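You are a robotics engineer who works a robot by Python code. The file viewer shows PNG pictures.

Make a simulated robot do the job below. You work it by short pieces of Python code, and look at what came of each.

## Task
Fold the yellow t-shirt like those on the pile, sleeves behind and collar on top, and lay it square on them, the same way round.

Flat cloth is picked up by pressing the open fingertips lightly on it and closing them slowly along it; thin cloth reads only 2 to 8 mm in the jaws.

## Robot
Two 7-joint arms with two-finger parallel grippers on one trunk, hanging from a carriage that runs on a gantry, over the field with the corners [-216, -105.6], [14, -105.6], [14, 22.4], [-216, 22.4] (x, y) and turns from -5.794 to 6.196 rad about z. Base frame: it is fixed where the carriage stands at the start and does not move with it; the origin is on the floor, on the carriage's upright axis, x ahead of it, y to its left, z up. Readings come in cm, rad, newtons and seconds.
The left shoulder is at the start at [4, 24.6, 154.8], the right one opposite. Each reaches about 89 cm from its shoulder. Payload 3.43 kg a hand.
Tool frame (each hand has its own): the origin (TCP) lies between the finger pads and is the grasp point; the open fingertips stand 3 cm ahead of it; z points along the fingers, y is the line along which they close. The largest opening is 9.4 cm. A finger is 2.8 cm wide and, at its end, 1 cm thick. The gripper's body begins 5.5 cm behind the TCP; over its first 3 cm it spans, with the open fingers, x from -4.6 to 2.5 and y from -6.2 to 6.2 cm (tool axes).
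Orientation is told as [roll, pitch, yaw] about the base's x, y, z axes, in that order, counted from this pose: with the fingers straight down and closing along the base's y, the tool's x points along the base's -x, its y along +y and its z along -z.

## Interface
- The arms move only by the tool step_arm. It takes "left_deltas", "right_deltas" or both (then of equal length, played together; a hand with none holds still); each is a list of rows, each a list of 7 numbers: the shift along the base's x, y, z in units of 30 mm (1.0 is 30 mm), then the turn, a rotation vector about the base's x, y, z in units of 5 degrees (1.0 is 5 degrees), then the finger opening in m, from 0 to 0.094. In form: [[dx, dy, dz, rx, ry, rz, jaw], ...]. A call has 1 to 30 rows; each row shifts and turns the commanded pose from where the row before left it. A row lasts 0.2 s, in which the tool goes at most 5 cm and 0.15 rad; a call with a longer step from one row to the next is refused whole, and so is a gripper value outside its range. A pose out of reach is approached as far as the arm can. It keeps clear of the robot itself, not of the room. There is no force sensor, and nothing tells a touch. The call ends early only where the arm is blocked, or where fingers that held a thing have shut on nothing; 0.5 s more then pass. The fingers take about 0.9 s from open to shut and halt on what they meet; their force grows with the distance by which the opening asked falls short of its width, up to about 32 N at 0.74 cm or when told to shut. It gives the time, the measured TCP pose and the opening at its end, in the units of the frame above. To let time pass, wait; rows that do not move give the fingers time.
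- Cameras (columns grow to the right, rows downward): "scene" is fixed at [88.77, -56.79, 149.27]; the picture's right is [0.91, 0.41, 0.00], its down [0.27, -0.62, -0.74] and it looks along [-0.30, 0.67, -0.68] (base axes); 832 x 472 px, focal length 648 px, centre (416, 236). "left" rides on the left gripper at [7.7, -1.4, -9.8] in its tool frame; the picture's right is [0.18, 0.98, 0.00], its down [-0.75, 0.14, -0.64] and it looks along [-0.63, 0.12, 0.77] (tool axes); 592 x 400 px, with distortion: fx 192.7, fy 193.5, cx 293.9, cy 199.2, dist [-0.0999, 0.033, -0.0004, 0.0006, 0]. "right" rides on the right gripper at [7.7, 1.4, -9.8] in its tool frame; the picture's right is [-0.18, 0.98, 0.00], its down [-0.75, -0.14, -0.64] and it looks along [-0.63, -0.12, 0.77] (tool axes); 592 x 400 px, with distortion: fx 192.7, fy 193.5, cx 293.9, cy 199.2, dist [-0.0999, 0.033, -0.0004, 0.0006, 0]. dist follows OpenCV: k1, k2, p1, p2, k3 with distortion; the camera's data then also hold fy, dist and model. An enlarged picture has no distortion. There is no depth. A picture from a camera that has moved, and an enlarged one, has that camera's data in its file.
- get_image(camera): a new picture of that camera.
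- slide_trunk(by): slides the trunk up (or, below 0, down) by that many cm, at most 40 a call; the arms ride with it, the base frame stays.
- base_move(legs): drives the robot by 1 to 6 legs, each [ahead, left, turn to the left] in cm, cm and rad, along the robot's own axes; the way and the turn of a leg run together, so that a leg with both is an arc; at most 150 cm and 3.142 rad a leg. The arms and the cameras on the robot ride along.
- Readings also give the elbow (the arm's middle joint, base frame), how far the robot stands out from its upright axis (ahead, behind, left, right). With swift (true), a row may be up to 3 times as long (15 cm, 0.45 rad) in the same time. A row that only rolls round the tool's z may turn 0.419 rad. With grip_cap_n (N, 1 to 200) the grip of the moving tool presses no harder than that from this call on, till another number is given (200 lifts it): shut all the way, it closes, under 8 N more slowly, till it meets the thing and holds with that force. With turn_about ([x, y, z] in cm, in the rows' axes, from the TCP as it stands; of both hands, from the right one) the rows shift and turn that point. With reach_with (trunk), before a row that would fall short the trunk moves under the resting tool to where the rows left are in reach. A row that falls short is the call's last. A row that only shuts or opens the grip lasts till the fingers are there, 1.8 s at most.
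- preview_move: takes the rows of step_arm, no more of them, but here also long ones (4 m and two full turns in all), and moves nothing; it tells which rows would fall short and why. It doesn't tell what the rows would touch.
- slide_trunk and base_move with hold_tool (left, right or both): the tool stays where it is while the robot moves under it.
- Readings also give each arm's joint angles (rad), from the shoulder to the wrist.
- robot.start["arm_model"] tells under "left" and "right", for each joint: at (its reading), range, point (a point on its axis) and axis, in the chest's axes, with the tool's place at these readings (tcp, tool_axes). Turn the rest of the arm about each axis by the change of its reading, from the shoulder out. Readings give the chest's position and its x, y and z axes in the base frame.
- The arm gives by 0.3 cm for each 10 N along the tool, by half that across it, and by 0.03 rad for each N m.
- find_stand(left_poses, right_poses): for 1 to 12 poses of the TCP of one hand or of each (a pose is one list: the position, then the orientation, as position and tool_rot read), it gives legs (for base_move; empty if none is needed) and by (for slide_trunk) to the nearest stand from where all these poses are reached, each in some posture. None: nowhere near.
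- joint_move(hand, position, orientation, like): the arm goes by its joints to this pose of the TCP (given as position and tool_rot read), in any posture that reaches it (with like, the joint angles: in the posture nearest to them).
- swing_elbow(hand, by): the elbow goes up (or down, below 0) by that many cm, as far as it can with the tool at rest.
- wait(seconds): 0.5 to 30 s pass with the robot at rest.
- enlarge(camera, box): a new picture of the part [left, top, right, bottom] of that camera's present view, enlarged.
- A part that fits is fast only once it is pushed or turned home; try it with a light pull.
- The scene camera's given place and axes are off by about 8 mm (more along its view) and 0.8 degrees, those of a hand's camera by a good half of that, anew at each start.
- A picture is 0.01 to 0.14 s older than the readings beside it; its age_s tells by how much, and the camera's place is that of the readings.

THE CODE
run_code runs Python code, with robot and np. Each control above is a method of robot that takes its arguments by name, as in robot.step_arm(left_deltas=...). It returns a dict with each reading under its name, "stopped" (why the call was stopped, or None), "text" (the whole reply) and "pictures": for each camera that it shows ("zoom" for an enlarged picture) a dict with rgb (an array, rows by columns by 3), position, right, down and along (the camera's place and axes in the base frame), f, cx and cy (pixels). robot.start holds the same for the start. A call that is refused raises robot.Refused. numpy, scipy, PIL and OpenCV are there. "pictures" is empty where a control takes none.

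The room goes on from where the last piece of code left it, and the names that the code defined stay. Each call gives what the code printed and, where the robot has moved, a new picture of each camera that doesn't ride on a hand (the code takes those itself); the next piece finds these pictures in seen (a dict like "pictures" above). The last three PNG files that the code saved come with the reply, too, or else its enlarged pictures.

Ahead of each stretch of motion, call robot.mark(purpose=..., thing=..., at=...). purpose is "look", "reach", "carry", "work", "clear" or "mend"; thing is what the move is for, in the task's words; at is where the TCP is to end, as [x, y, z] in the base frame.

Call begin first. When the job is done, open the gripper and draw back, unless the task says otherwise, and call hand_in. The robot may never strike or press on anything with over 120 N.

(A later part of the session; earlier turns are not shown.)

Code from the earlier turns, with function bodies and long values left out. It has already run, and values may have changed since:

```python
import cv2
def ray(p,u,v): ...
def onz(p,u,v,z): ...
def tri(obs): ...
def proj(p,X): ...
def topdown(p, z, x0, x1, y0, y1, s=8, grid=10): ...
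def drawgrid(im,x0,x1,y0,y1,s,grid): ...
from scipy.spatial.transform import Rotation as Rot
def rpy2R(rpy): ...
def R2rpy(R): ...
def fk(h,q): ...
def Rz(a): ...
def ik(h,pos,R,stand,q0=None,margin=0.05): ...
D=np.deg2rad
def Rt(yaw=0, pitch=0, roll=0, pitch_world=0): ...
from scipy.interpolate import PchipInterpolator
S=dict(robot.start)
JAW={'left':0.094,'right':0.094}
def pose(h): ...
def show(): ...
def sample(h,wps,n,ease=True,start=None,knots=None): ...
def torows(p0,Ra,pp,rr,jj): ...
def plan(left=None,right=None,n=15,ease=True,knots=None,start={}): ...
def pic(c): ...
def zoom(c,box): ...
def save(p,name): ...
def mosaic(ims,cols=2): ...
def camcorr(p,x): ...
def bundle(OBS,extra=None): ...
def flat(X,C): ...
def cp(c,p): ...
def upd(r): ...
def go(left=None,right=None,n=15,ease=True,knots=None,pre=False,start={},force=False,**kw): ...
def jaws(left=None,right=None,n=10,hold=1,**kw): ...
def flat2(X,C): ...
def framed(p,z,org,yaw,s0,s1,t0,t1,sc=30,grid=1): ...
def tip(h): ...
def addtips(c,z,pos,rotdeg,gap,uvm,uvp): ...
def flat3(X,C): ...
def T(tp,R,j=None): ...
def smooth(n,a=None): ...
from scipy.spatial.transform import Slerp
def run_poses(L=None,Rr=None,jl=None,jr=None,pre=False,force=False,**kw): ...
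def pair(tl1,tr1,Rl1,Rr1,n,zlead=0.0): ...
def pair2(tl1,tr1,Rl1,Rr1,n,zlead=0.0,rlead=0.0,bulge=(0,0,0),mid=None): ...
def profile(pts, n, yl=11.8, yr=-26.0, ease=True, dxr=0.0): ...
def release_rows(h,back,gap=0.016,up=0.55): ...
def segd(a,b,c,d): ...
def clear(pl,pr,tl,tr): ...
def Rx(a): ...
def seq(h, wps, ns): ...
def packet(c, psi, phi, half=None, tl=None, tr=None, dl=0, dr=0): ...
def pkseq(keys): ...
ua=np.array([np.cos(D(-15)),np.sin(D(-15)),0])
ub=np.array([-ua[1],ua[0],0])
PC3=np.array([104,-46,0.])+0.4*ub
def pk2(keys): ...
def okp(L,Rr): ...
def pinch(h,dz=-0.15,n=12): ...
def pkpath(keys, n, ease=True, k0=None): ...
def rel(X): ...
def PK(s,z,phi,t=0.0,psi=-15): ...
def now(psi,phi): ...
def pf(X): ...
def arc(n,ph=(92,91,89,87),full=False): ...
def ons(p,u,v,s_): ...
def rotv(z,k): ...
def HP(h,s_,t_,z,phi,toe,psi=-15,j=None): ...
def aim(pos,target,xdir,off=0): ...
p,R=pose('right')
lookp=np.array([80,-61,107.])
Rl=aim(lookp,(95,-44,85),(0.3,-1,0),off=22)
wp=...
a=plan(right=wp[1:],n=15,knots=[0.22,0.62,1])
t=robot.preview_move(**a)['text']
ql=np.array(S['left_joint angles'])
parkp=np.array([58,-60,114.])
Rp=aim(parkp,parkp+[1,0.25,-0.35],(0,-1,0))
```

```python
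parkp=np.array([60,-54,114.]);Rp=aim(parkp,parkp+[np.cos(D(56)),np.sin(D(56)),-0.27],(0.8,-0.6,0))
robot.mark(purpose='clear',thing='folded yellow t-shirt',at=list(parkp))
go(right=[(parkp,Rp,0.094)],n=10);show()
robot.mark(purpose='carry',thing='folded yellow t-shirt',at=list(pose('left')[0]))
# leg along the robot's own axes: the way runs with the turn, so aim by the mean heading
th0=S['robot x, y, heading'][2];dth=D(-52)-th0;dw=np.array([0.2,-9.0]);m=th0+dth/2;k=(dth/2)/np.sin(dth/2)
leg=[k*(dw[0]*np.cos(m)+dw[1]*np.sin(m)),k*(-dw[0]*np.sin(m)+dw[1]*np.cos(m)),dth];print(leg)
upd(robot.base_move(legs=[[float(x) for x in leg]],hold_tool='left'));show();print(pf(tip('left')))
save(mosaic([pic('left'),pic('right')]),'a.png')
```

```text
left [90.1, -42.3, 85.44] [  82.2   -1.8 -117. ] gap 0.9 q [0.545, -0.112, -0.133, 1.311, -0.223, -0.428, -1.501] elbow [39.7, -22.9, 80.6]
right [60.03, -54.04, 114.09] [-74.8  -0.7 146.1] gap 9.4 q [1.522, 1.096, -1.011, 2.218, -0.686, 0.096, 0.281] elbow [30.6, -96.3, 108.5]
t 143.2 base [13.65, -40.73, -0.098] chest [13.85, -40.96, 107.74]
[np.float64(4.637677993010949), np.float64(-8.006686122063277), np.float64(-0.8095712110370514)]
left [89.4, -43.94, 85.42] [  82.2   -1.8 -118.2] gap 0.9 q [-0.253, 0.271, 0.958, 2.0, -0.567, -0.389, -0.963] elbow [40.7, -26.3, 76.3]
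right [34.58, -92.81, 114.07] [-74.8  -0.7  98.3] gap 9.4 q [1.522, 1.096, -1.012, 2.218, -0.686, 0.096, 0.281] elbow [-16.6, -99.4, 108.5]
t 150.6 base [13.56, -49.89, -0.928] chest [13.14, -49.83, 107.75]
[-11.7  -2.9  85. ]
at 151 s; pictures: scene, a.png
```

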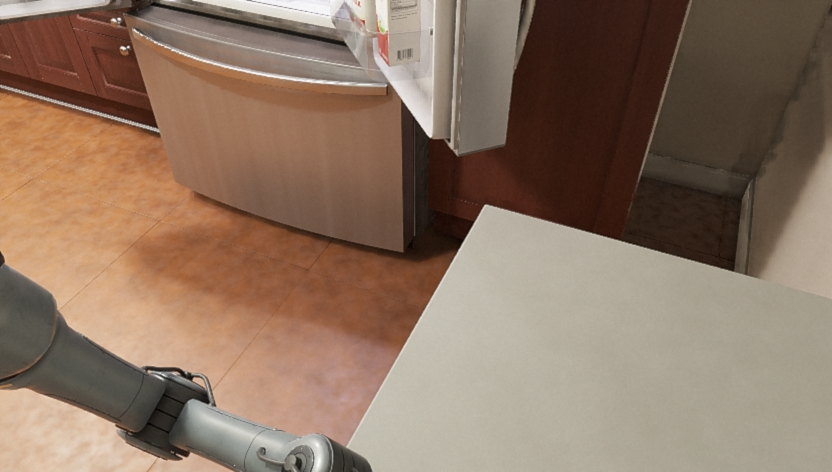

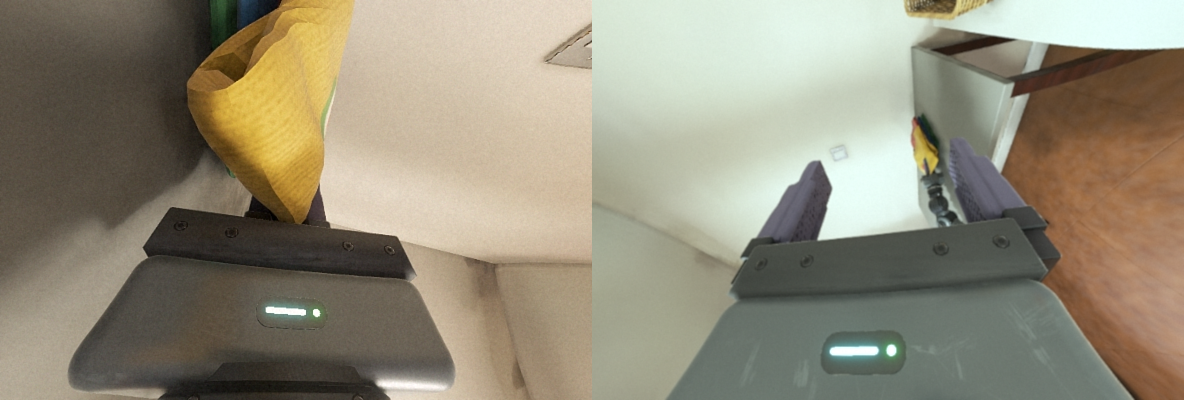

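```python
robot.mark(purpose='carry',thing='folded yellow t-shirt',at=list(HP('left',12,-1,99.8,42,-12)[0]))
upd(robot.slide_trunk(by=7))
def lpath(keys,n,toe=-12,psi=-15,k0=None):
    t0=pf(tip('left'));R=pose('left')[1]
    ph0=k0
    K=np.array([[t0[0],t0[1],t0[2],ph0]]+[list(k) for k in keys],float)
    d=tip('left')-PC3;K[0,:3]=[d@ua,d@ub,d[2]]
    L=[max(np.linalg.norm(K[i+1,:3]-K[i,:3]),20*D(abs(K[i+1,3]-K[i,3]))) for i in range(len(K)-1)]
    k=np.r_[0,np.cumsum(L)];k/=k[-1];u=smooth(n);Q=PchipInterpolator(k,K)(u)
    dr=Rot.from_matrix(R@HP('left',*K[0],toe,psi)[1].T).as_rotvec();out=[]
    for q,uu in zip(Q,u):
        Rq=Rot.from_rotvec(dr*max(0,1-2*uu)).as_matrix()@HP('left',*q,toe,psi)[1]
        out.append(T(PC3+q[0]*ua+q[1]*ub+[0,0,q[2]],Rq))
    return out
def elbows(W):
    st=(S['chest position'][0],S['chest position'][1],S['robot x, y, heading'][2],S['chest position'][2]);q=np.array(S['left_joint angles']);o=[]
    for w in W:
        q,e,pts=ik('left',w[0],w[1],st,q0=q);o.append(pts[3].round(0).tolist())
    return o
W=lpath([(-6,-2,98,62),(3,-1.2,100.5,46),(12,-1,100,42)],16,k0=82)
print(elbows(W)[::2])
run_poses(W,None);show();print(pf(tip('left')))
P20={c:pic(c) for c in ('left','right')}
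def zoomat(c,P,pts,pad=0):
    uv=proj(cp(c,P),pts)[0]
    return zoom(c,[max(0,int(uv[:,0].min())-pad),max(0,int(uv[:,1].min())-pad),min(592,int(uv[:,0].max())+pad),min(400,int(uv[:,1].max())+pad)])
BOX=[PC3+s_*ua+t_*ub+[0,0,z] for s_ in (-14,20) for t_ in (-13,13) for z in (78,108)]
Z20=zoomat('right',P20['right'],BOX)
save(rotv(P20['left'],1),'a.png');save(cv2.resize(rotv(Z20,-1),None,fx=1.5,fy=1.5,interpolation=cv2.INTER_CUBIC),'b.png')
```

```text
[[41.0, -26.0, 84.0], [46.0, -25.0, 86.0], [54.0, -23.0, 90.0], [60.0, -23.0, 96.0], [64.0, -25.0, 103.0], [67.0, -29.0, 106.0], [69.0, -33.0, 110.0], [69.0, -36.0, 113.0]]
left [113.77, -48.66, 102.34] [  42.7   -8.5 -113.1] gap 0.89 q [1.452, 0.991, -0.173, 0.23, -0.897, -0.745, -0.918] elbow [69.2, -36.8, 115.5]
right [34.57, -92.75, 121.04] [-74.8  -0.7  98.3] gap 9.4 q [1.52, 1.096, -1.011, 2.218, -0.688, 0.094, 0.281] elbow [-16.5, -99.5, 115.5]
t 156.0 base [13.56, -49.89, -0.928] chest [13.13, -49.81, 114.73]
[ 12.1  -1.  100.2]
at 156 s; pictures: scene, a.png, b.png
```

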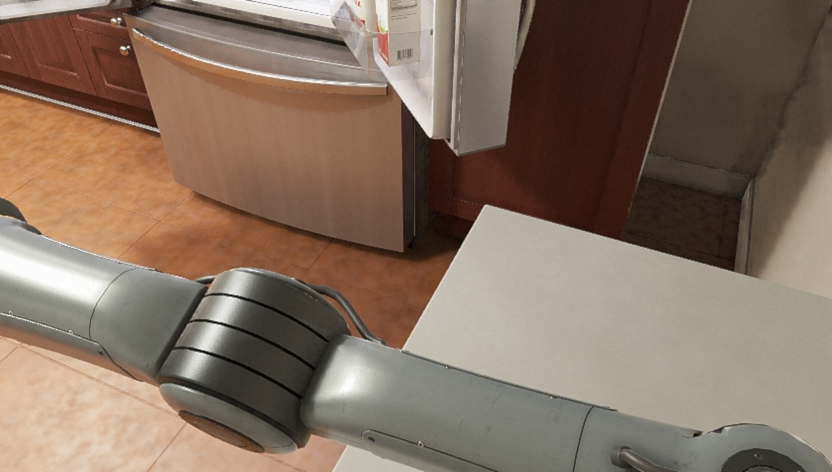

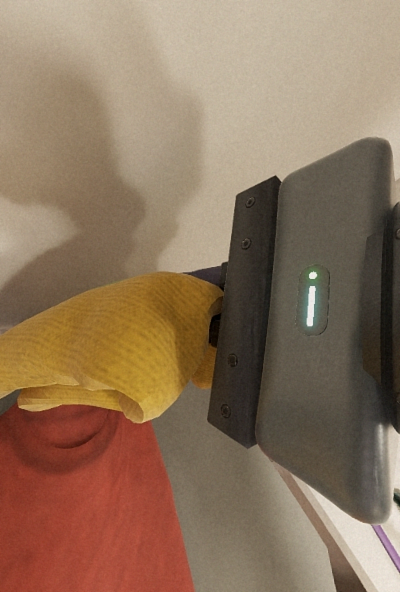

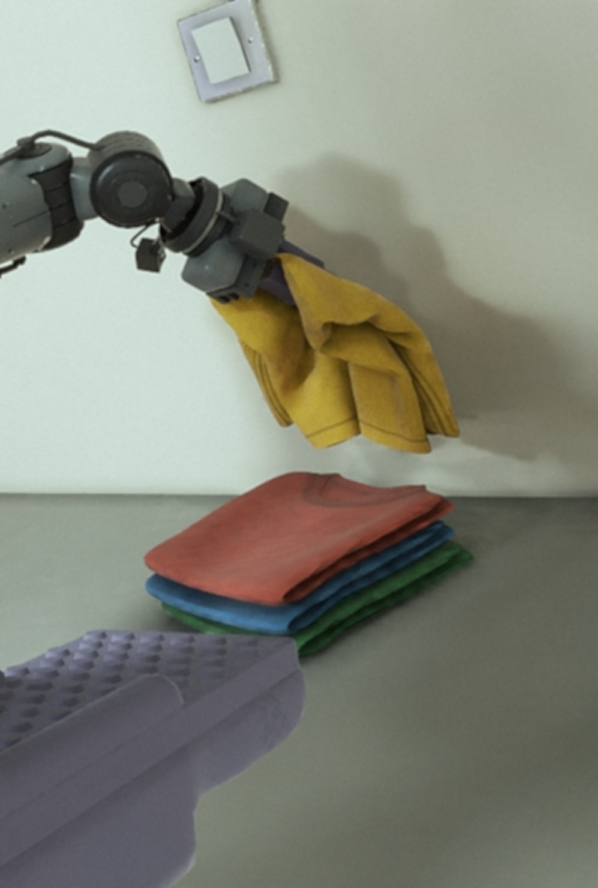

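```python
BOX2=[PC3+s_*ua+t_*ub+[0,0,z] for s_ in (3,20) for t_ in (-11,11) for z in (83,107)]
Z21=zoomat('right',P20['right'],BOX2)
Z22=zoom('left',[150,0,340,230])
save(cv2.resize(mosaic([rotv(Z21,-1),rotv(Z22,1)]),None,fx=1.5,fy=1.5,interpolation=cv2.INTER_CUBIC),'a.png')
save(mosaic([Z20,P20['left']]),'b.png')
```

```text
at 157 s; pictures: a.png, b.png
```

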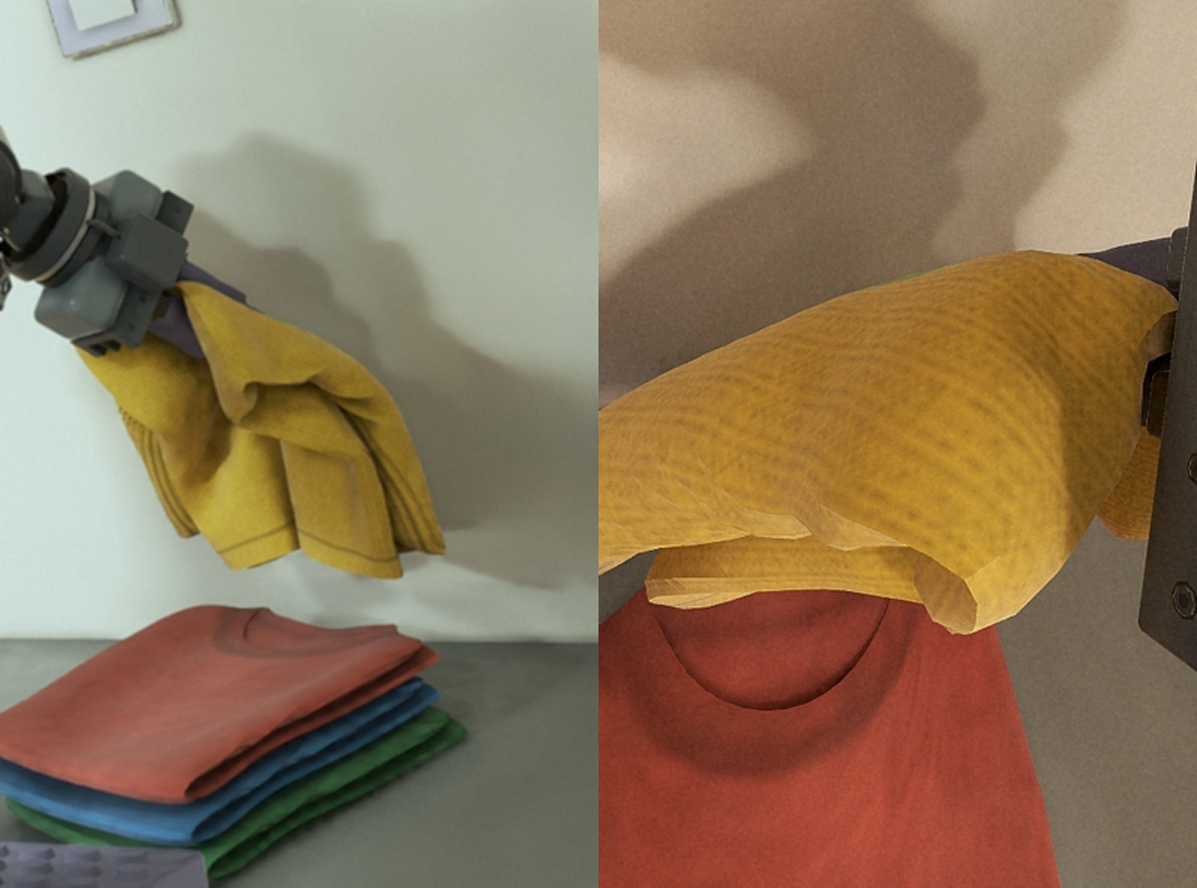

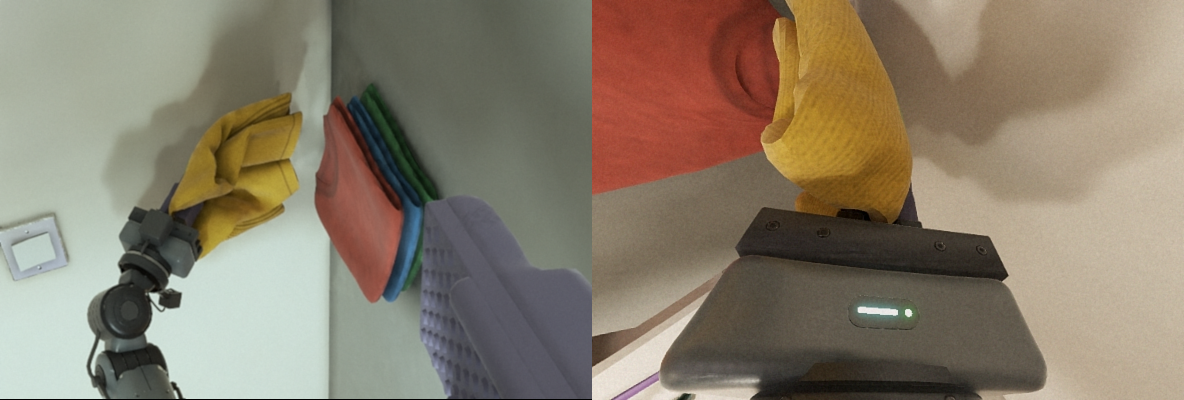

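```python
rc=cp('right',Z20);lc=cp('left',P20['left'])
def ont(p,u,v,t_):
    o,d=ray(p,u,v);return o+d*(t_-(o-PC3)@ub)/(d@ub)
print('red far right check',[pf(ont(rc,329,100,t_)) for t_ in (-8.7,)],'red near right',pf(ont(rc,404,209,-8.4)))
print('hemR',[pf(ont(rc,301,113,t_)) for t_ in (-9,-7,-5)])
print('shR',[pf(ont(rc,290,93,t_)) for t_ in (-9,-7,-5)])
X,e=tri([(rc,297,186),(lc,186,20)]);print('hemL',pf(X),np.round(e,2))
print('hem mid',[pf(ont(rc,293,160,t_)) for t_ in (-3,0)])
print('shL',[pf(ont(rc,283,207,t_)) for t_ in (8,10)])
print('red in left cam',[pf(onz(lc,*uv,83.5)) for uv in [(0,193),(170,152),(118,70)]])
```

```text
red far right check [array([ 9.5, -8.7, 84.1])] red near right [-9.5 -8.4 83.2]
hemR [array([ 8.4, -9. , 88.2]), array([10.6, -7. , 87.2]), array([12.7, -5. , 86.1])]
shR [array([12.2, -9. , 88.1]), array([14.5, -7. , 87.1]), array([16.7, -5. , 86. ])]
hemL [10.5  5.3 86.8] [0.05 0.05]
hem mid [array([ 7.3, -3. , 89.3]), array([10.2, -0. , 87.9])]
shL [array([ 9.9,  8. , 88.9]), array([11.7, 10. , 88.1])]
red in left cam [array([-8.3, -8.8, 83.5]), array([ 6.3, -9.3, 83.5]), array([ 4.7,  0.9, 83.5])]
at 157 s; pictures: none, as the robot has not moved
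```

```python
for smax,ph in ((14.5,56),(14,55),(13.5,54),(13,52)):
    W=lpath([(smax,-1,96.2,ph),(10.5,-1,93.2,61),(4.5,-1,89.6,69),(-2.7,-1,85.7,78)],22,k0=42)
    if run_poses(W,None,pre=True): break
else: raise SystemExit
print(smax,elbows(W)[::3])
robot.mark(purpose='carry',thing='folded yellow t-shirt',at=list(W[-1][0]))
run_poses(W,None);show();print(pf(tip('left')))
P21={c:pic(c) for c in ('left','right')}
BOX3=[PC3+s_*ua+t_*ub+[0,0,z] for s_ in (-14,14) for t_ in (-11,11) for z in (78,92)]
Z23=zoomat('right',P21['right'],BOX3)
save(rotv(P21['left'],1),'a.png');save(cv2.resize(rotv(Z23,-1),None,fx=1.8,fy=1.8,interpolation=cv2.INTER_CUBIC),'b.png')
```

```text
left_deltas max step 1.62 0.066
every row is in reach
14.5 [[69.0, -37.0, 115.0], [69.0, -35.0, 109.0], [67.0, -31.0, 104.0], [64.0, -26.0, 101.0], [60.0, -23.0, 97.0], [56.0, -21.0, 94.0], [52.0, -19.0, 92.0], [50.0, -19.0, 91.0]]
left [98.65, -44.48, 86.35] [  78.3   -2.7 -117. ] gap 0.88 q [-0.424, 0.775, 0.543, 1.613, -0.096, -0.211, -0.641] elbow [50.9, -17.7, 92.6]
right [34.59, -92.74, 121.05] [-74.8  -0.7  98.3] gap 9.4 q [1.52, 1.096, -1.011, 2.218, -0.688, 0.094, 0.281] elbow [-16.5, -99.5, 115.5]
t 161.6 base [13.57, -49.89, -0.928] chest [13.16, -49.8, 114.73]
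[-2.7 -1.  85.7]
at 162 s; pictures: scene, a.png, b.png
```

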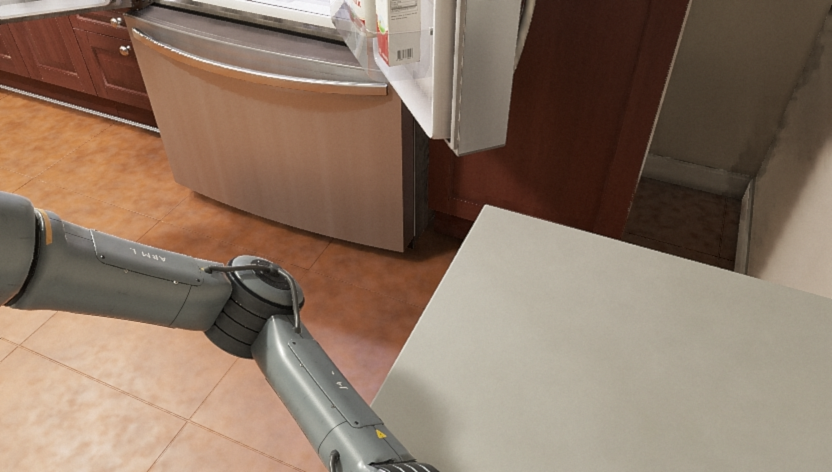

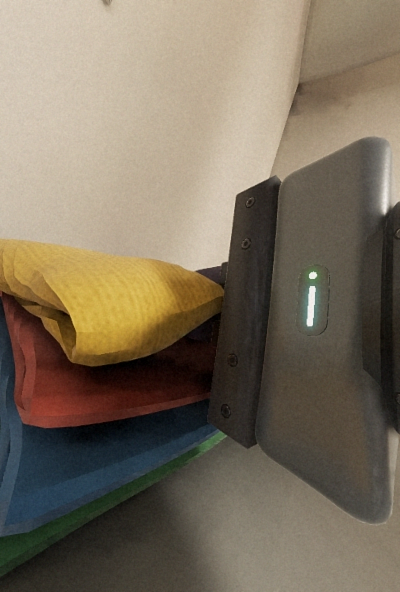

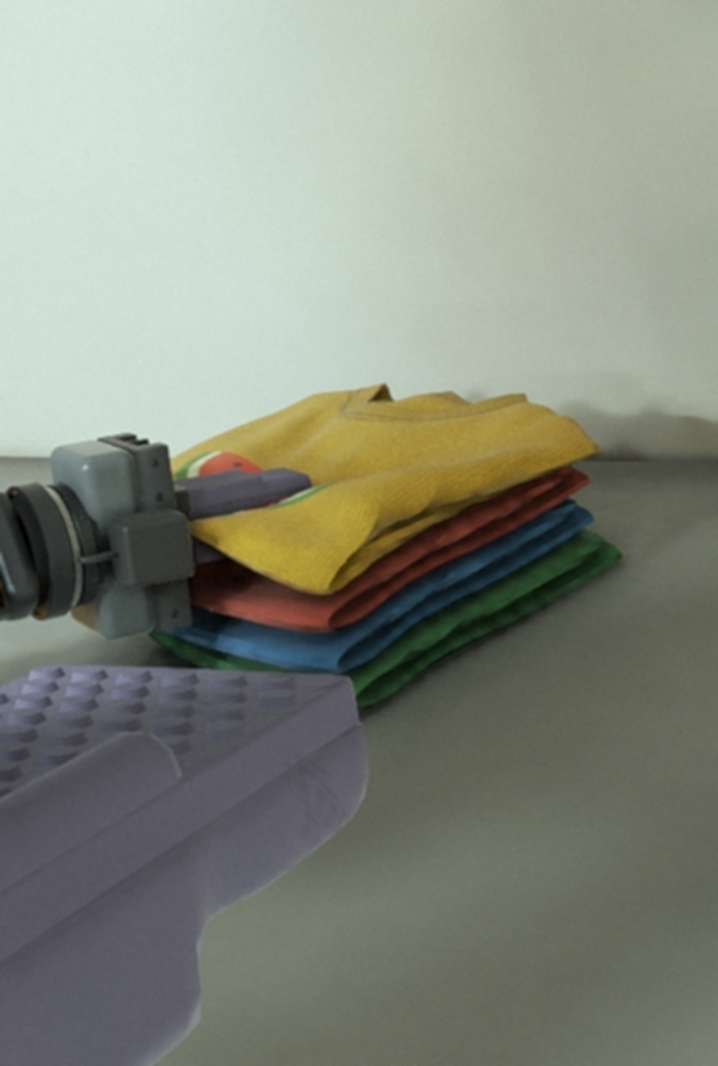

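```python
BOX4=[PC3+s_*ua+t_*ub+[0,0,z] for s_ in (-11,11) for t_ in (-9,9) for z in (80,88)]
Z24=zoomat('right',P21['right'],BOX4)
Z25=zoom('left',[130,0,340,230])
save(cv2.resize(mosaic([rotv(Z24,-1),rotv(Z25,1)]),None,fx=1.5,fy=1.5,interpolation=cv2.INTER_CUBIC),'a.png')
save(mosaic([framed(cp('right',Z24),z,PC3,-15,-16,16,-15,15,sc=18,grid=2) for z in (83.5,86.0)]),'b.png')
rc=cp('right',Z23)
def unrot(x,y,sc=1.8): return (y/sc,398-x/sc)
for nm,xy in {'y far right':(598,450),'red far right':(586,478),'y near right':(330,592),'red near right':(331,625),'y collar R':(526,394),'y collar L':(385,385),'y far left':(325,393)}.items():
    print(nm,[pf(onz(rc,*unrot(*xy),z)).tolist() for z in (83,84,85,86,87)])
```

```text
y far right [[12.6, -6.9, 83.0], [10.8, -8.6, 84.0], [8.9, -10.4, 85.0], [7.0, -12.1, 86.0], [5.1, -13.8, 87.0]]
red far right [[9.3, -8.6, 83.0], [7.5, -10.3, 84.0], [5.7, -12.0, 85.0], [4.0, -13.6, 86.0], [2.2, -15.3, 87.0]]
y near right [[-6.4, -4.9, 83.0], [-7.7, -6.7, 84.0], [-9.1, -8.4, 85.0], [-10.5, -10.2, 86.0], [-11.9, -11.9, 87.0]]
red near right [[-9.0, -7.6, 83.0], [-10.3, -9.3, 84.0], [-11.6, -11.0, 85.0], [-13.0, -12.6, 86.0], [-14.3, -14.3, 87.0]]
y collar R [[18.7, 2.8, 83.0], [16.6, 0.8, 84.0], [14.6, -1.1, 85.0], [12.6, -3.1, 86.0], [10.6, -5.1, 87.0]]
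y collar L [[17.9, 13.8, 83.0], [15.9, 11.5, 84.0], [13.9, 9.3, 85.0], [11.9, 7.1, 86.0], [9.9, 4.8, 87.0]]
y far left [[15.8, 17.3, 83.0], [13.8, 15.0, 84.0], [11.9, 12.7, 85.0], [9.9, 10.3, 86.0], [8.0, 8.0, 87.0]]
at 162 s; pictures: a.png, b.png
```

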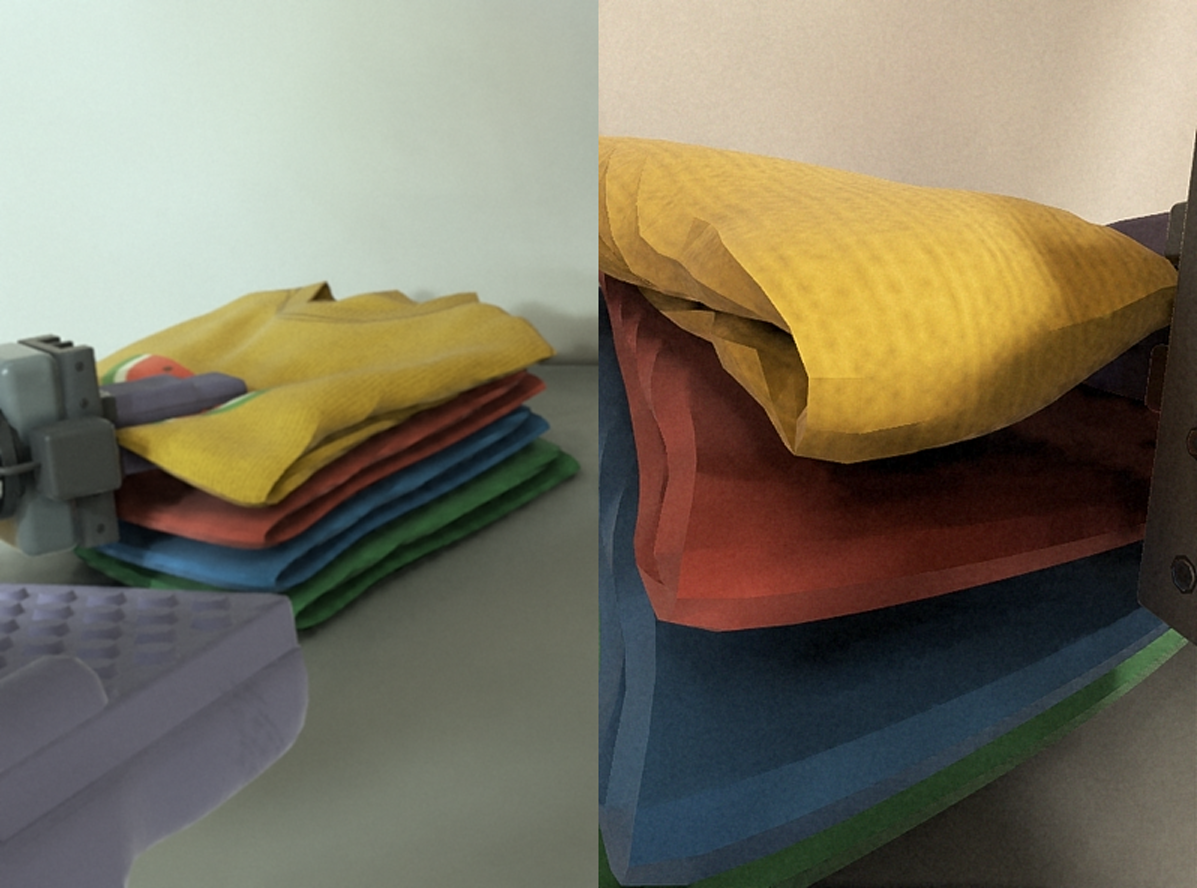

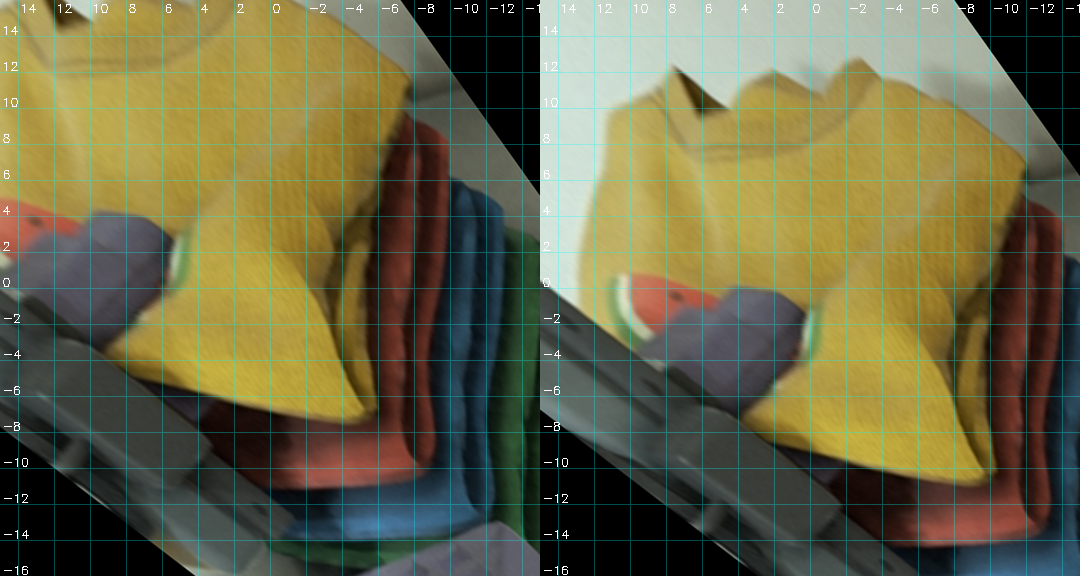

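```python
p,R=pose('left');back=-R[:,2].copy();back[2]=0;back/=np.linalg.norm(back)
W=[(p+[0,0,0.4],R),(p+[0,0,0.8],R),(p+[0,0,1.0],R),(p+[0,0,1.0],R),(p+[0,0,1.0]+back*1.5,R),(p+[0,0,1.0]+back*3.8,R)]
J=[0.016,0.028,0.04,0.04,0.04,0.04]
robot.mark(purpose='clear',thing='folded yellow t-shirt',at=list(p+back*12+[0,0,1]))
run_poses(W,None,J);show();print(pf(tip('left')))
Z26=zoomat('right',P21['right'],BOX4)
Z27=zoom('left',[130,0,340,230])
save(cv2.resize(mosaic([rotv(Z24,-1),rotv(Z26,-1)]),None,fx=1.5,fy=1.5,interpolation=cv2.INTER_CUBIC),'a.png');save(rotv(Z27,1),'b.png')
```

```text
left [95.26, -42.73, 87.54] [  78.5   -2.6 -117. ] gap 3.95 q [-0.557, 0.717, 0.648, 1.754, -0.108, -0.236, -0.632] elbow [47.8, -15.4, 92.8]
right [34.57, -92.73, 121.04] [-74.8  -0.8  98.4] gap 9.4 q [1.52, 1.096, -1.011, 2.218, -0.688, 0.094, 0.281] elbow [-16.5, -99.4, 115.5]
t 163.1 base [13.56, -49.88, -0.928] chest [13.14, -49.78, 114.73]
[-6.4 -0.1 86.9]
at 163 s; pictures: scene, a.png, b.png
```

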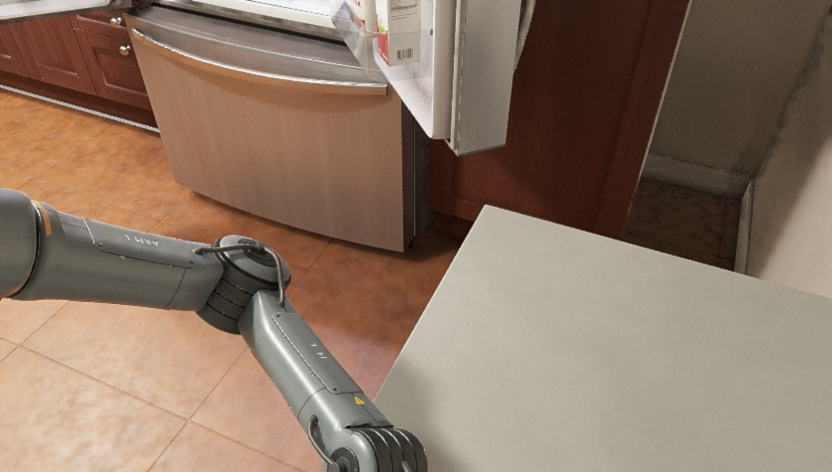

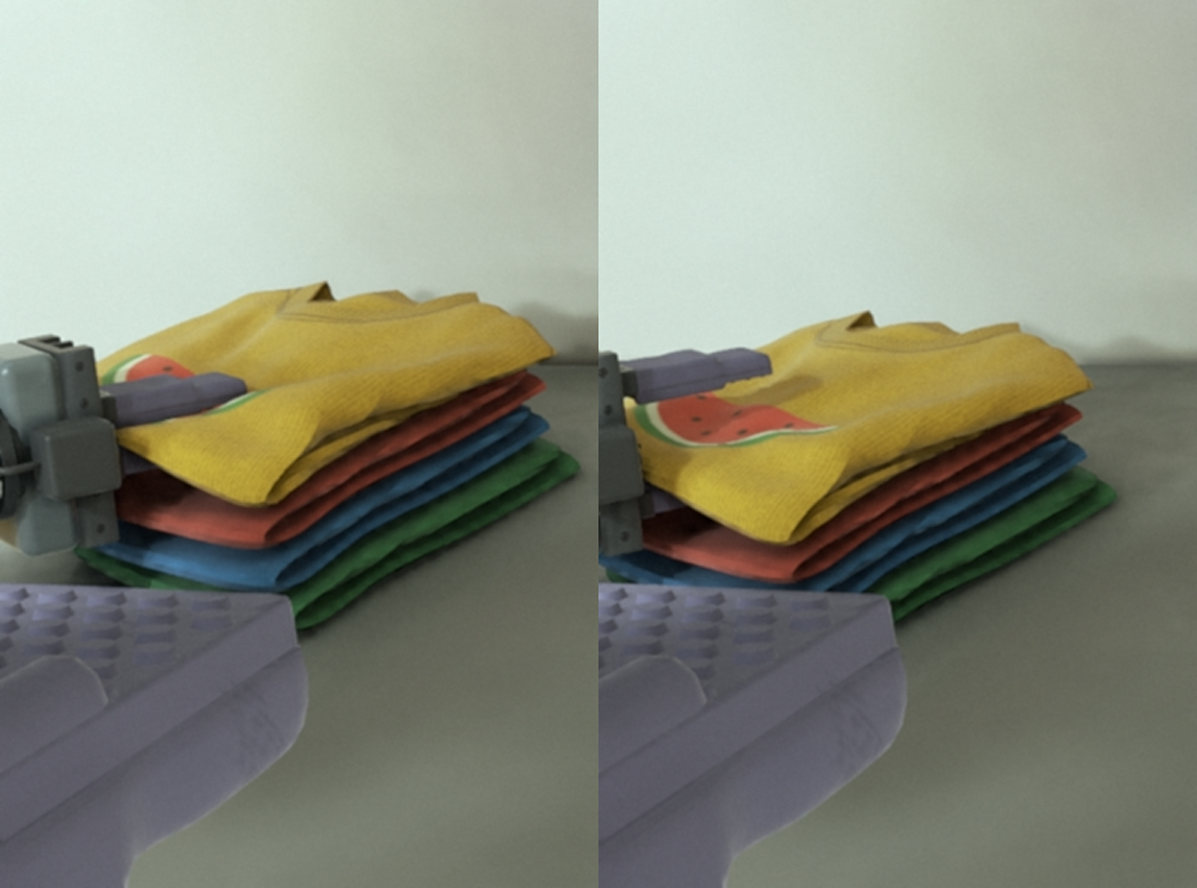

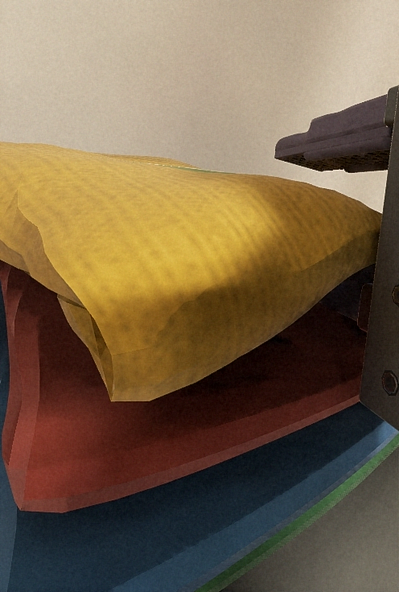

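```python
def unrot2(x,y,sc=1.5): return (y/sc,398-x/sc)
for nm,z,a,b in [('red far right',82.9,(527,372),(1066-598,404)),('green far right',78.5,(579,468),(1116-598,499)),('red near right',82.5,(270,545),(801-598,578))]:
    A=pf(onz(cp('right',Z24),*unrot2(*a),z));B=pf(onz(cp('right',Z26),*unrot2(*b),z));print(nm,A,B,(B-A).round(1))
print(back@ua*3.8,back@ub*3.8)
```

```text
red far right [10.4 -6.9 82.9] [ 6.3 -6.5 82.9] [-4.1  0.4  0. ]
green far right [ 9.4 -9.3 78.5] [ 5.5 -8.6 78.5] [-3.9  0.7  0. ]
red near right [-8.6 -7.1 82.5] [-12.4  -6.5  82.5] [-3.8  0.6  0. ]
-3.709143852137036 0.8259854019012853
at 163 s; pictures: none, as the robot has not moved
```

```python
robot.mark(purpose='mend',thing='pile of shirts',at=list(pose('left')[0]-back*3.8))
rows=[[*(-back*d/3),0,0,0,0.04] for d in (0.5,1.0,1.2,0.8,0.35)]
upd(robot.step_arm(left_deltas=[[float(x) for x in r] for r in rows]));print(pf(tip('left')),S['left_position'])
Z28=zoomat('right',P21['right'],BOX4)
save(cv2.resize(mosaic([rotv(Z24,-1),rotv(Z28,-1)]),None,fx=1.5,fy=1.5,interpolation=cv2.INTER_CUBIC),'a.png')
def shift_between(Za,Zb,box):
    a=cv2.cvtColor(Za['rgb'],cv2.COLOR_RGB2LAB)[box[1]:box[3],box[0]:box[2]];b=cv2.cvtColor(Zb['rgb'],cv2.COLOR_RGB2LAB)
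    r=cv2.matchTemplate(b,a,cv2.TM_CCOEFF_NORMED);_,mx,_,loc=cv2.minMaxLoc(r);return loc[0]-box[0],loc[1]-box[1],round(mx,2)
BF=(245,5,335,80);BN=(345,185,400,250)
print(shift_between(Z24,Z28,BF),shift_between(Z24,Z28,BN),'was',shift_between(Z24,Z26,BF))
```

```text
[-2.8 -0.9 86.9] [98.57, -44.42, 87.46]
(1, 1, 0.95) (1, 1, 0.92) was (20, 41, 0.95)
at 165 s; pictures: scene, a.png
```

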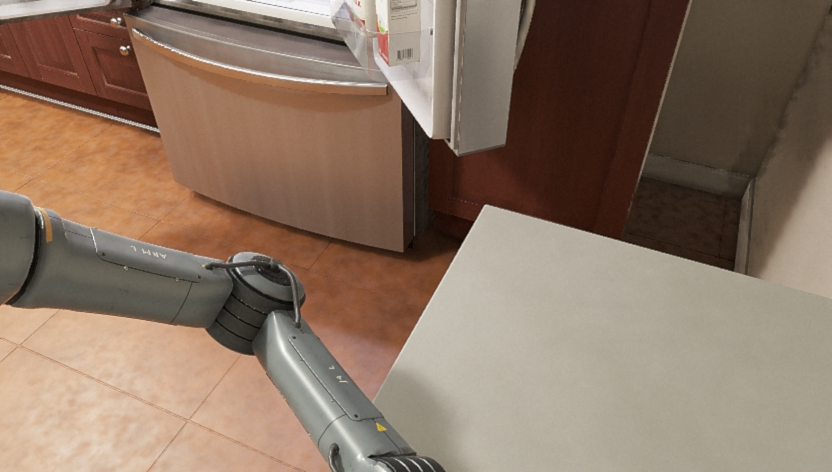

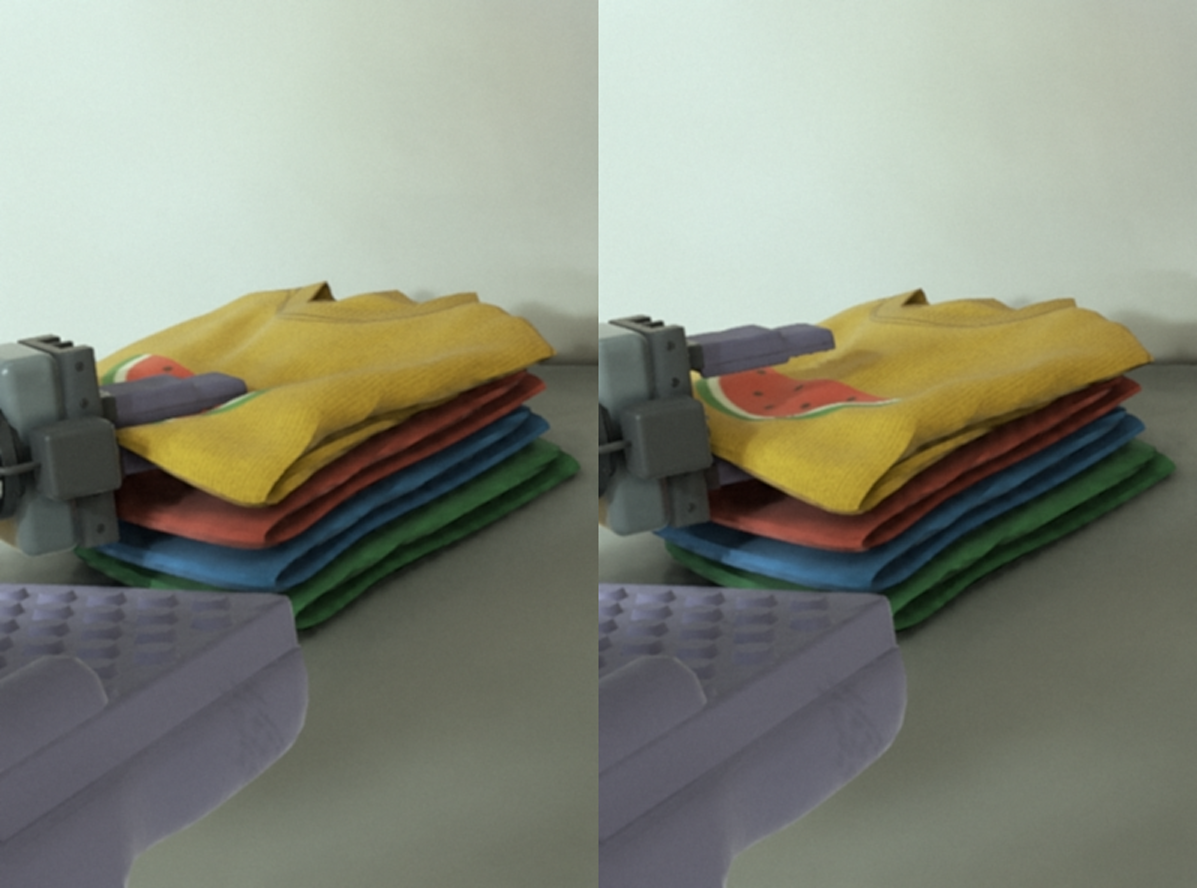

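```python
robot.mark(purpose='clear',thing='folded yellow t-shirt',at=list(pose('left')[0]+back*12+[0,0,0.5]))
rows=[[0,0,0.35/3,0,0,0,0.04],[0,0,0.27/3,0,0,0,0.04],[0,0,0,0,0,0,0.04]]+[[*(back*d/3),0,0,0,0.04] for d in (1.2,1.6)]
upd(robot.step_arm(left_deltas=[[float(x) for x in r] for r in rows]));print(pf(tip('left')),S['left_position'])
Z29=zoomat('right',P21['right'],BOX4)
save(cv2.resize(mosaic([rotv(Z28,-1),rotv(Z29,-1)]),None,fx=1.5,fy=1.5,interpolation=cv2.INTER_CUBIC),'a.png')
BY=(180,60,215,200)
print('pile',shift_between(Z24,Z29,(275,5,335,80)),'collar',shift_between(Z28,Z29,BY))
```

```text
[-5.4 -0.4 87.3] [96.14, -43.22, 87.94]
pile (1, 3, 0.99) collar (-2, 1, 0.99)
at 166 s; pictures: scene, a.png
```

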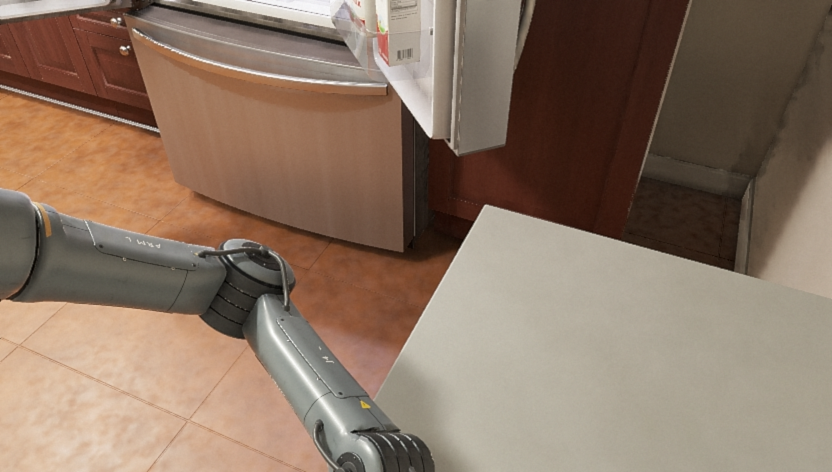

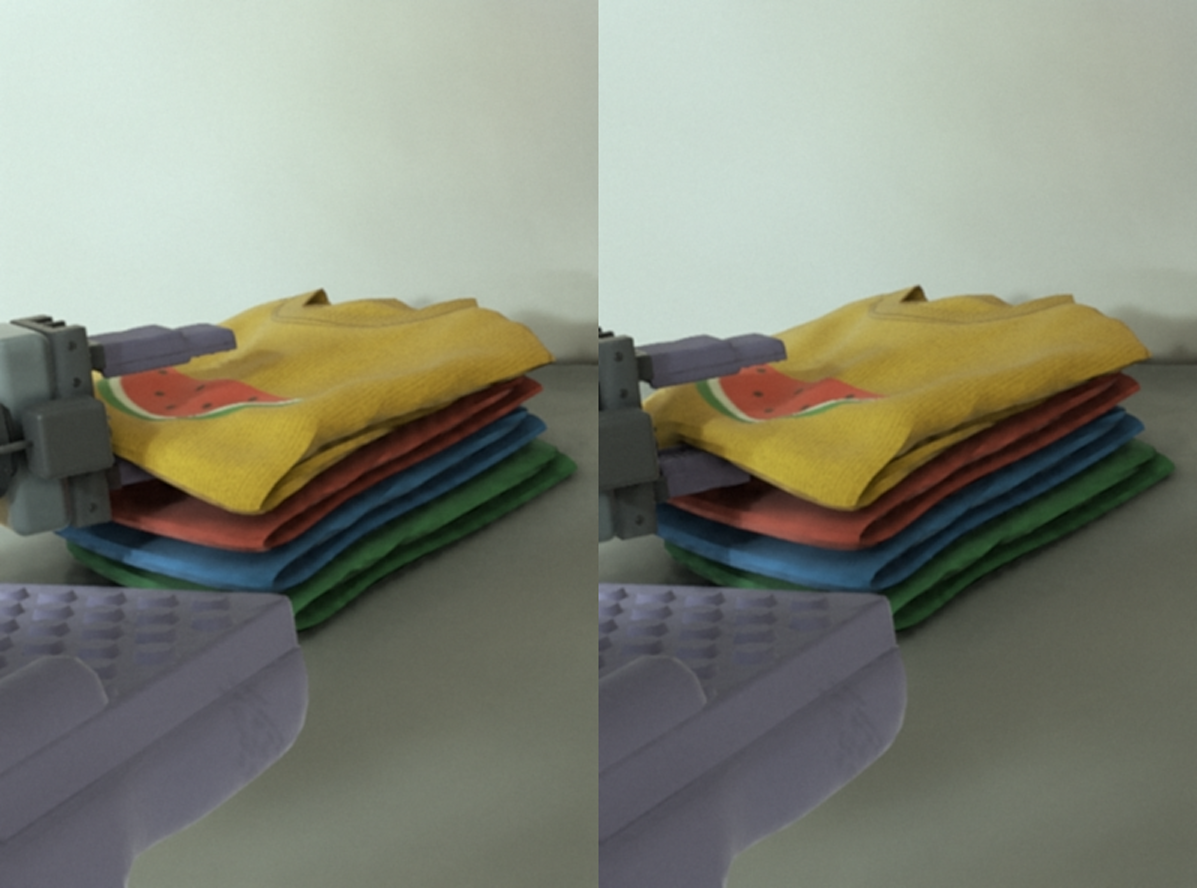

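```python
p,R=pose('left')
lp=np.array([92,-42,110.]);Rl=aim(lp,PC3+[0,0,85],(0.25,1,0),off=10)
mid=Slerp([0,1],Rot.from_matrix([R,Rl]))(0.35).as_matrix()
wp=[(p+back*4.5,R,0.04),(p+back*9+[0,0,0.1],R,0.04),(p+back*11+[0,0,9],mid,0.06),(lp,Rl,0.094)]
go(left=wp,n=20,pre=True)
a=sample('left',wp,20);print([pf(q+3*Rq[:,2]).tolist() for q,Rq in zip(a[2],a[3])][:12])
robot.mark(purpose='clear',thing='folded yellow t-shirt',at=list(lp))
go(left=wp,n=20);show()
P22={c:pic(c) for c in ('left','right')}
BOX5=[PC3+s_*ua+t_*ub+[0,0,z] for s_ in (-13,14) for t_ in (-12,12) for z in (78,87)]
Z30=zoomat('left',P22['left'],BOX5);Z31=zoomat('right',P22['right'],BOX4)
save(mosaic([P22['left'],Z30]),'a.png')
save(mosaic([framed(cp('left',Z30),z,PC3,-15,-16,16,-15,15,sc=20,grid=2) for z in (83.5,86.0)]),'b.png')
save(cv2.resize(rotv(Z31,-1),None,fx=1.5,fy=1.5,interpolation=cv2.INTER_CUBIC),'c.png')
```

```text
left_deltas max step 2.51 0.08
left hand would fall short: row 15, 16, 17, 18, 19 (row 15: joint 1, 5 at its end (1 is at the shoulder); short by 0.9 cm and 0.035 rad; another posture of the arm reaches the last pose; with reach_with the robot looks for a place from which the rows are in reach)
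[[-5.8, -0.3, 87.3], [-6.7, -0.1, 87.3], [-8.4, 0.3, 87.3], [-10.3, 0.7, 87.3], [-12.6, 1.2, 87.4], [-14.2, 1.6, 87.4], [-14.9, 1.8, 88.0], [-15.6, 2.0, 89.7], [-16.1, 2.2, 92.0], [-16.4, 2.3, 94.3], [-16.5, 2.4, 96.1], [-16.4, 2.4, 97.7]]
Traceback (most recent call last):
  File "code89", line 9, in <module>
    go(left=wp,n=20);show()
    ~~^^^^^^^^^^^^^^
  File "code15", line 14, in go
    if 'every row is in reach' not in t and not force: raise RuntimeError(t)
                                                       ^^^^^^^^^^^^^^^^^^^^^
RuntimeError: left hand would fall short: row 15, 16, 17, 18, 19 (row 15: joint 1, 5 at its end (1 is at the shoulder); short by 0.9 cm and 0.035 rad; another posture of the arm reaches the last pose; with reach_with the robot looks for a place from which the rows are in reach)
at 166 s; pictures: scene
```

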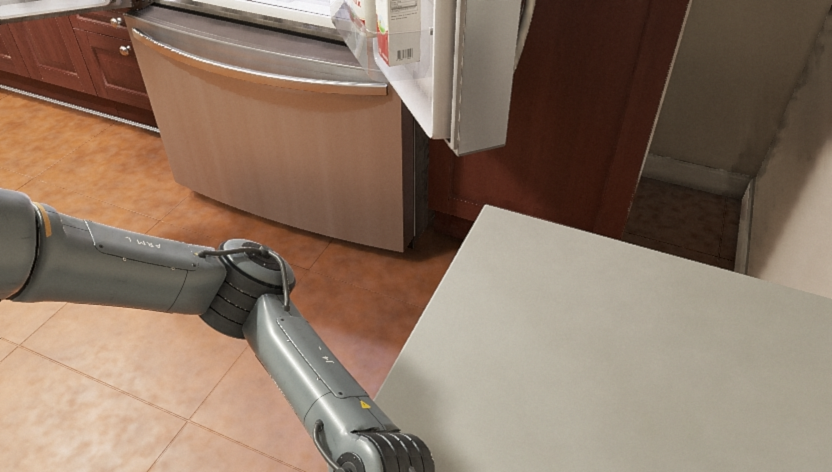

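```python
for dz,tx in ((98,93),(96,92),(95,90)):
    lp=np.array([tx,-42,dz*1.]);Rl=aim(lp+[0,0,14],PC3+[2,0,85],(0.25,1,0),off=10)
    mid=Slerp([0,1],Rot.from_matrix([R,Rl]))(0.45).as_matrix()
    wp=[(p+back*4.5,R,0.04),(p+back*9+[0,0,0.1],R,0.04),(p+back*9.5+[0,0,6.5],mid,0.05),(lp,Rl,0.094)]
    t=robot.preview_move(**plan(left=wp,n=16))['text'];print(t)
    if 'every row' in t: break
else: raise SystemExit
a=sample('left',wp,16)
low=[pf(q+Rq@[0,-j*50-1,3]) for q,Rq,j in zip(a[2],a[3],a[4])];print([x.tolist() for x in low])
robot.mark(purpose='clear',thing='folded yellow t-shirt',at=list(lp+[0,0,14]))
go(left=wp,n=16);upd(robot.slide_trunk(by=14));show()
P22={c:pic(c) for c in ('left','right')}
BOX5=[PC3+s_*ua+t_*ub+[0,0,z] for s_ in (-13,14) for t_ in (-12,12) for z in (78,87)]
Z30=zoomat('left',P22['left'],BOX5);Z31=zoomat('right',P22['right'],BOX4)
save(mosaic([P22['left'],Z30]),'a.png')
save(mosaic([framed(cp('left',Z30),z,PC3,-15,-16,16,-15,15,sc=20,grid=2) for z in (83.5,86.0)]),'b.png')
save(cv2.resize(rotv(Z31,-1),None,fx=1.5,fy=1.5,interpolation=cv2.INTER_CUBIC),'c.png')
```

```text
left hand would fall short: row 14, 15 (row 14: joint 1, 5 at its end (1 is at the shoulder); short by 0.7 cm and 0.035 rad; another posture of the arm reaches the last pose; with reach_with the robot looks for a place from which the rows are in reach)
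every row is in reach
[[-6.5, -0.3, 84.4], [-7.7, -0.0, 84.4], [-9.7, 0.4, 84.4], [-12.4, 1.0, 84.4], [-14.8, 1.5, 84.5], [-15.3, 1.7, 84.9], [-15.9, 1.9, 86.4], [-16.4, 2.1, 88.2], [-16.9, 2.3, 89.6], [-17.3, 2.4, 89.9], [-17.5, 2.3, 90.1], [-17.4, 2.0, 90.2], [-17.0, 1.6, 90.4], [-16.5, 1.2, 90.5], [-16.2, 0.9, 90.6], [-16.1, 0.8, 90.6]]
left [91.85, -41.85, 109.94] [ 31.5   8.1 -99.3] gap 9.29 q [-1.025, 1.501, 1.203, 1.716, -1.456, -0.501, 0.73] elbow [63.0, -18.7, 128.4]
right [34.58, -92.78, 134.98] [-74.8  -0.7  98.3] gap 9.4 q [1.506, 1.098, -1.011, 2.224, -0.681, 0.089, 0.272] elbow [-16.6, -99.4, 129.6]
t 171.7 base [13.56, -49.89, -0.928] chest [13.14, -49.8, 129.12]
at 172 s; pictures: scene, a.png, b.png, c.png
```

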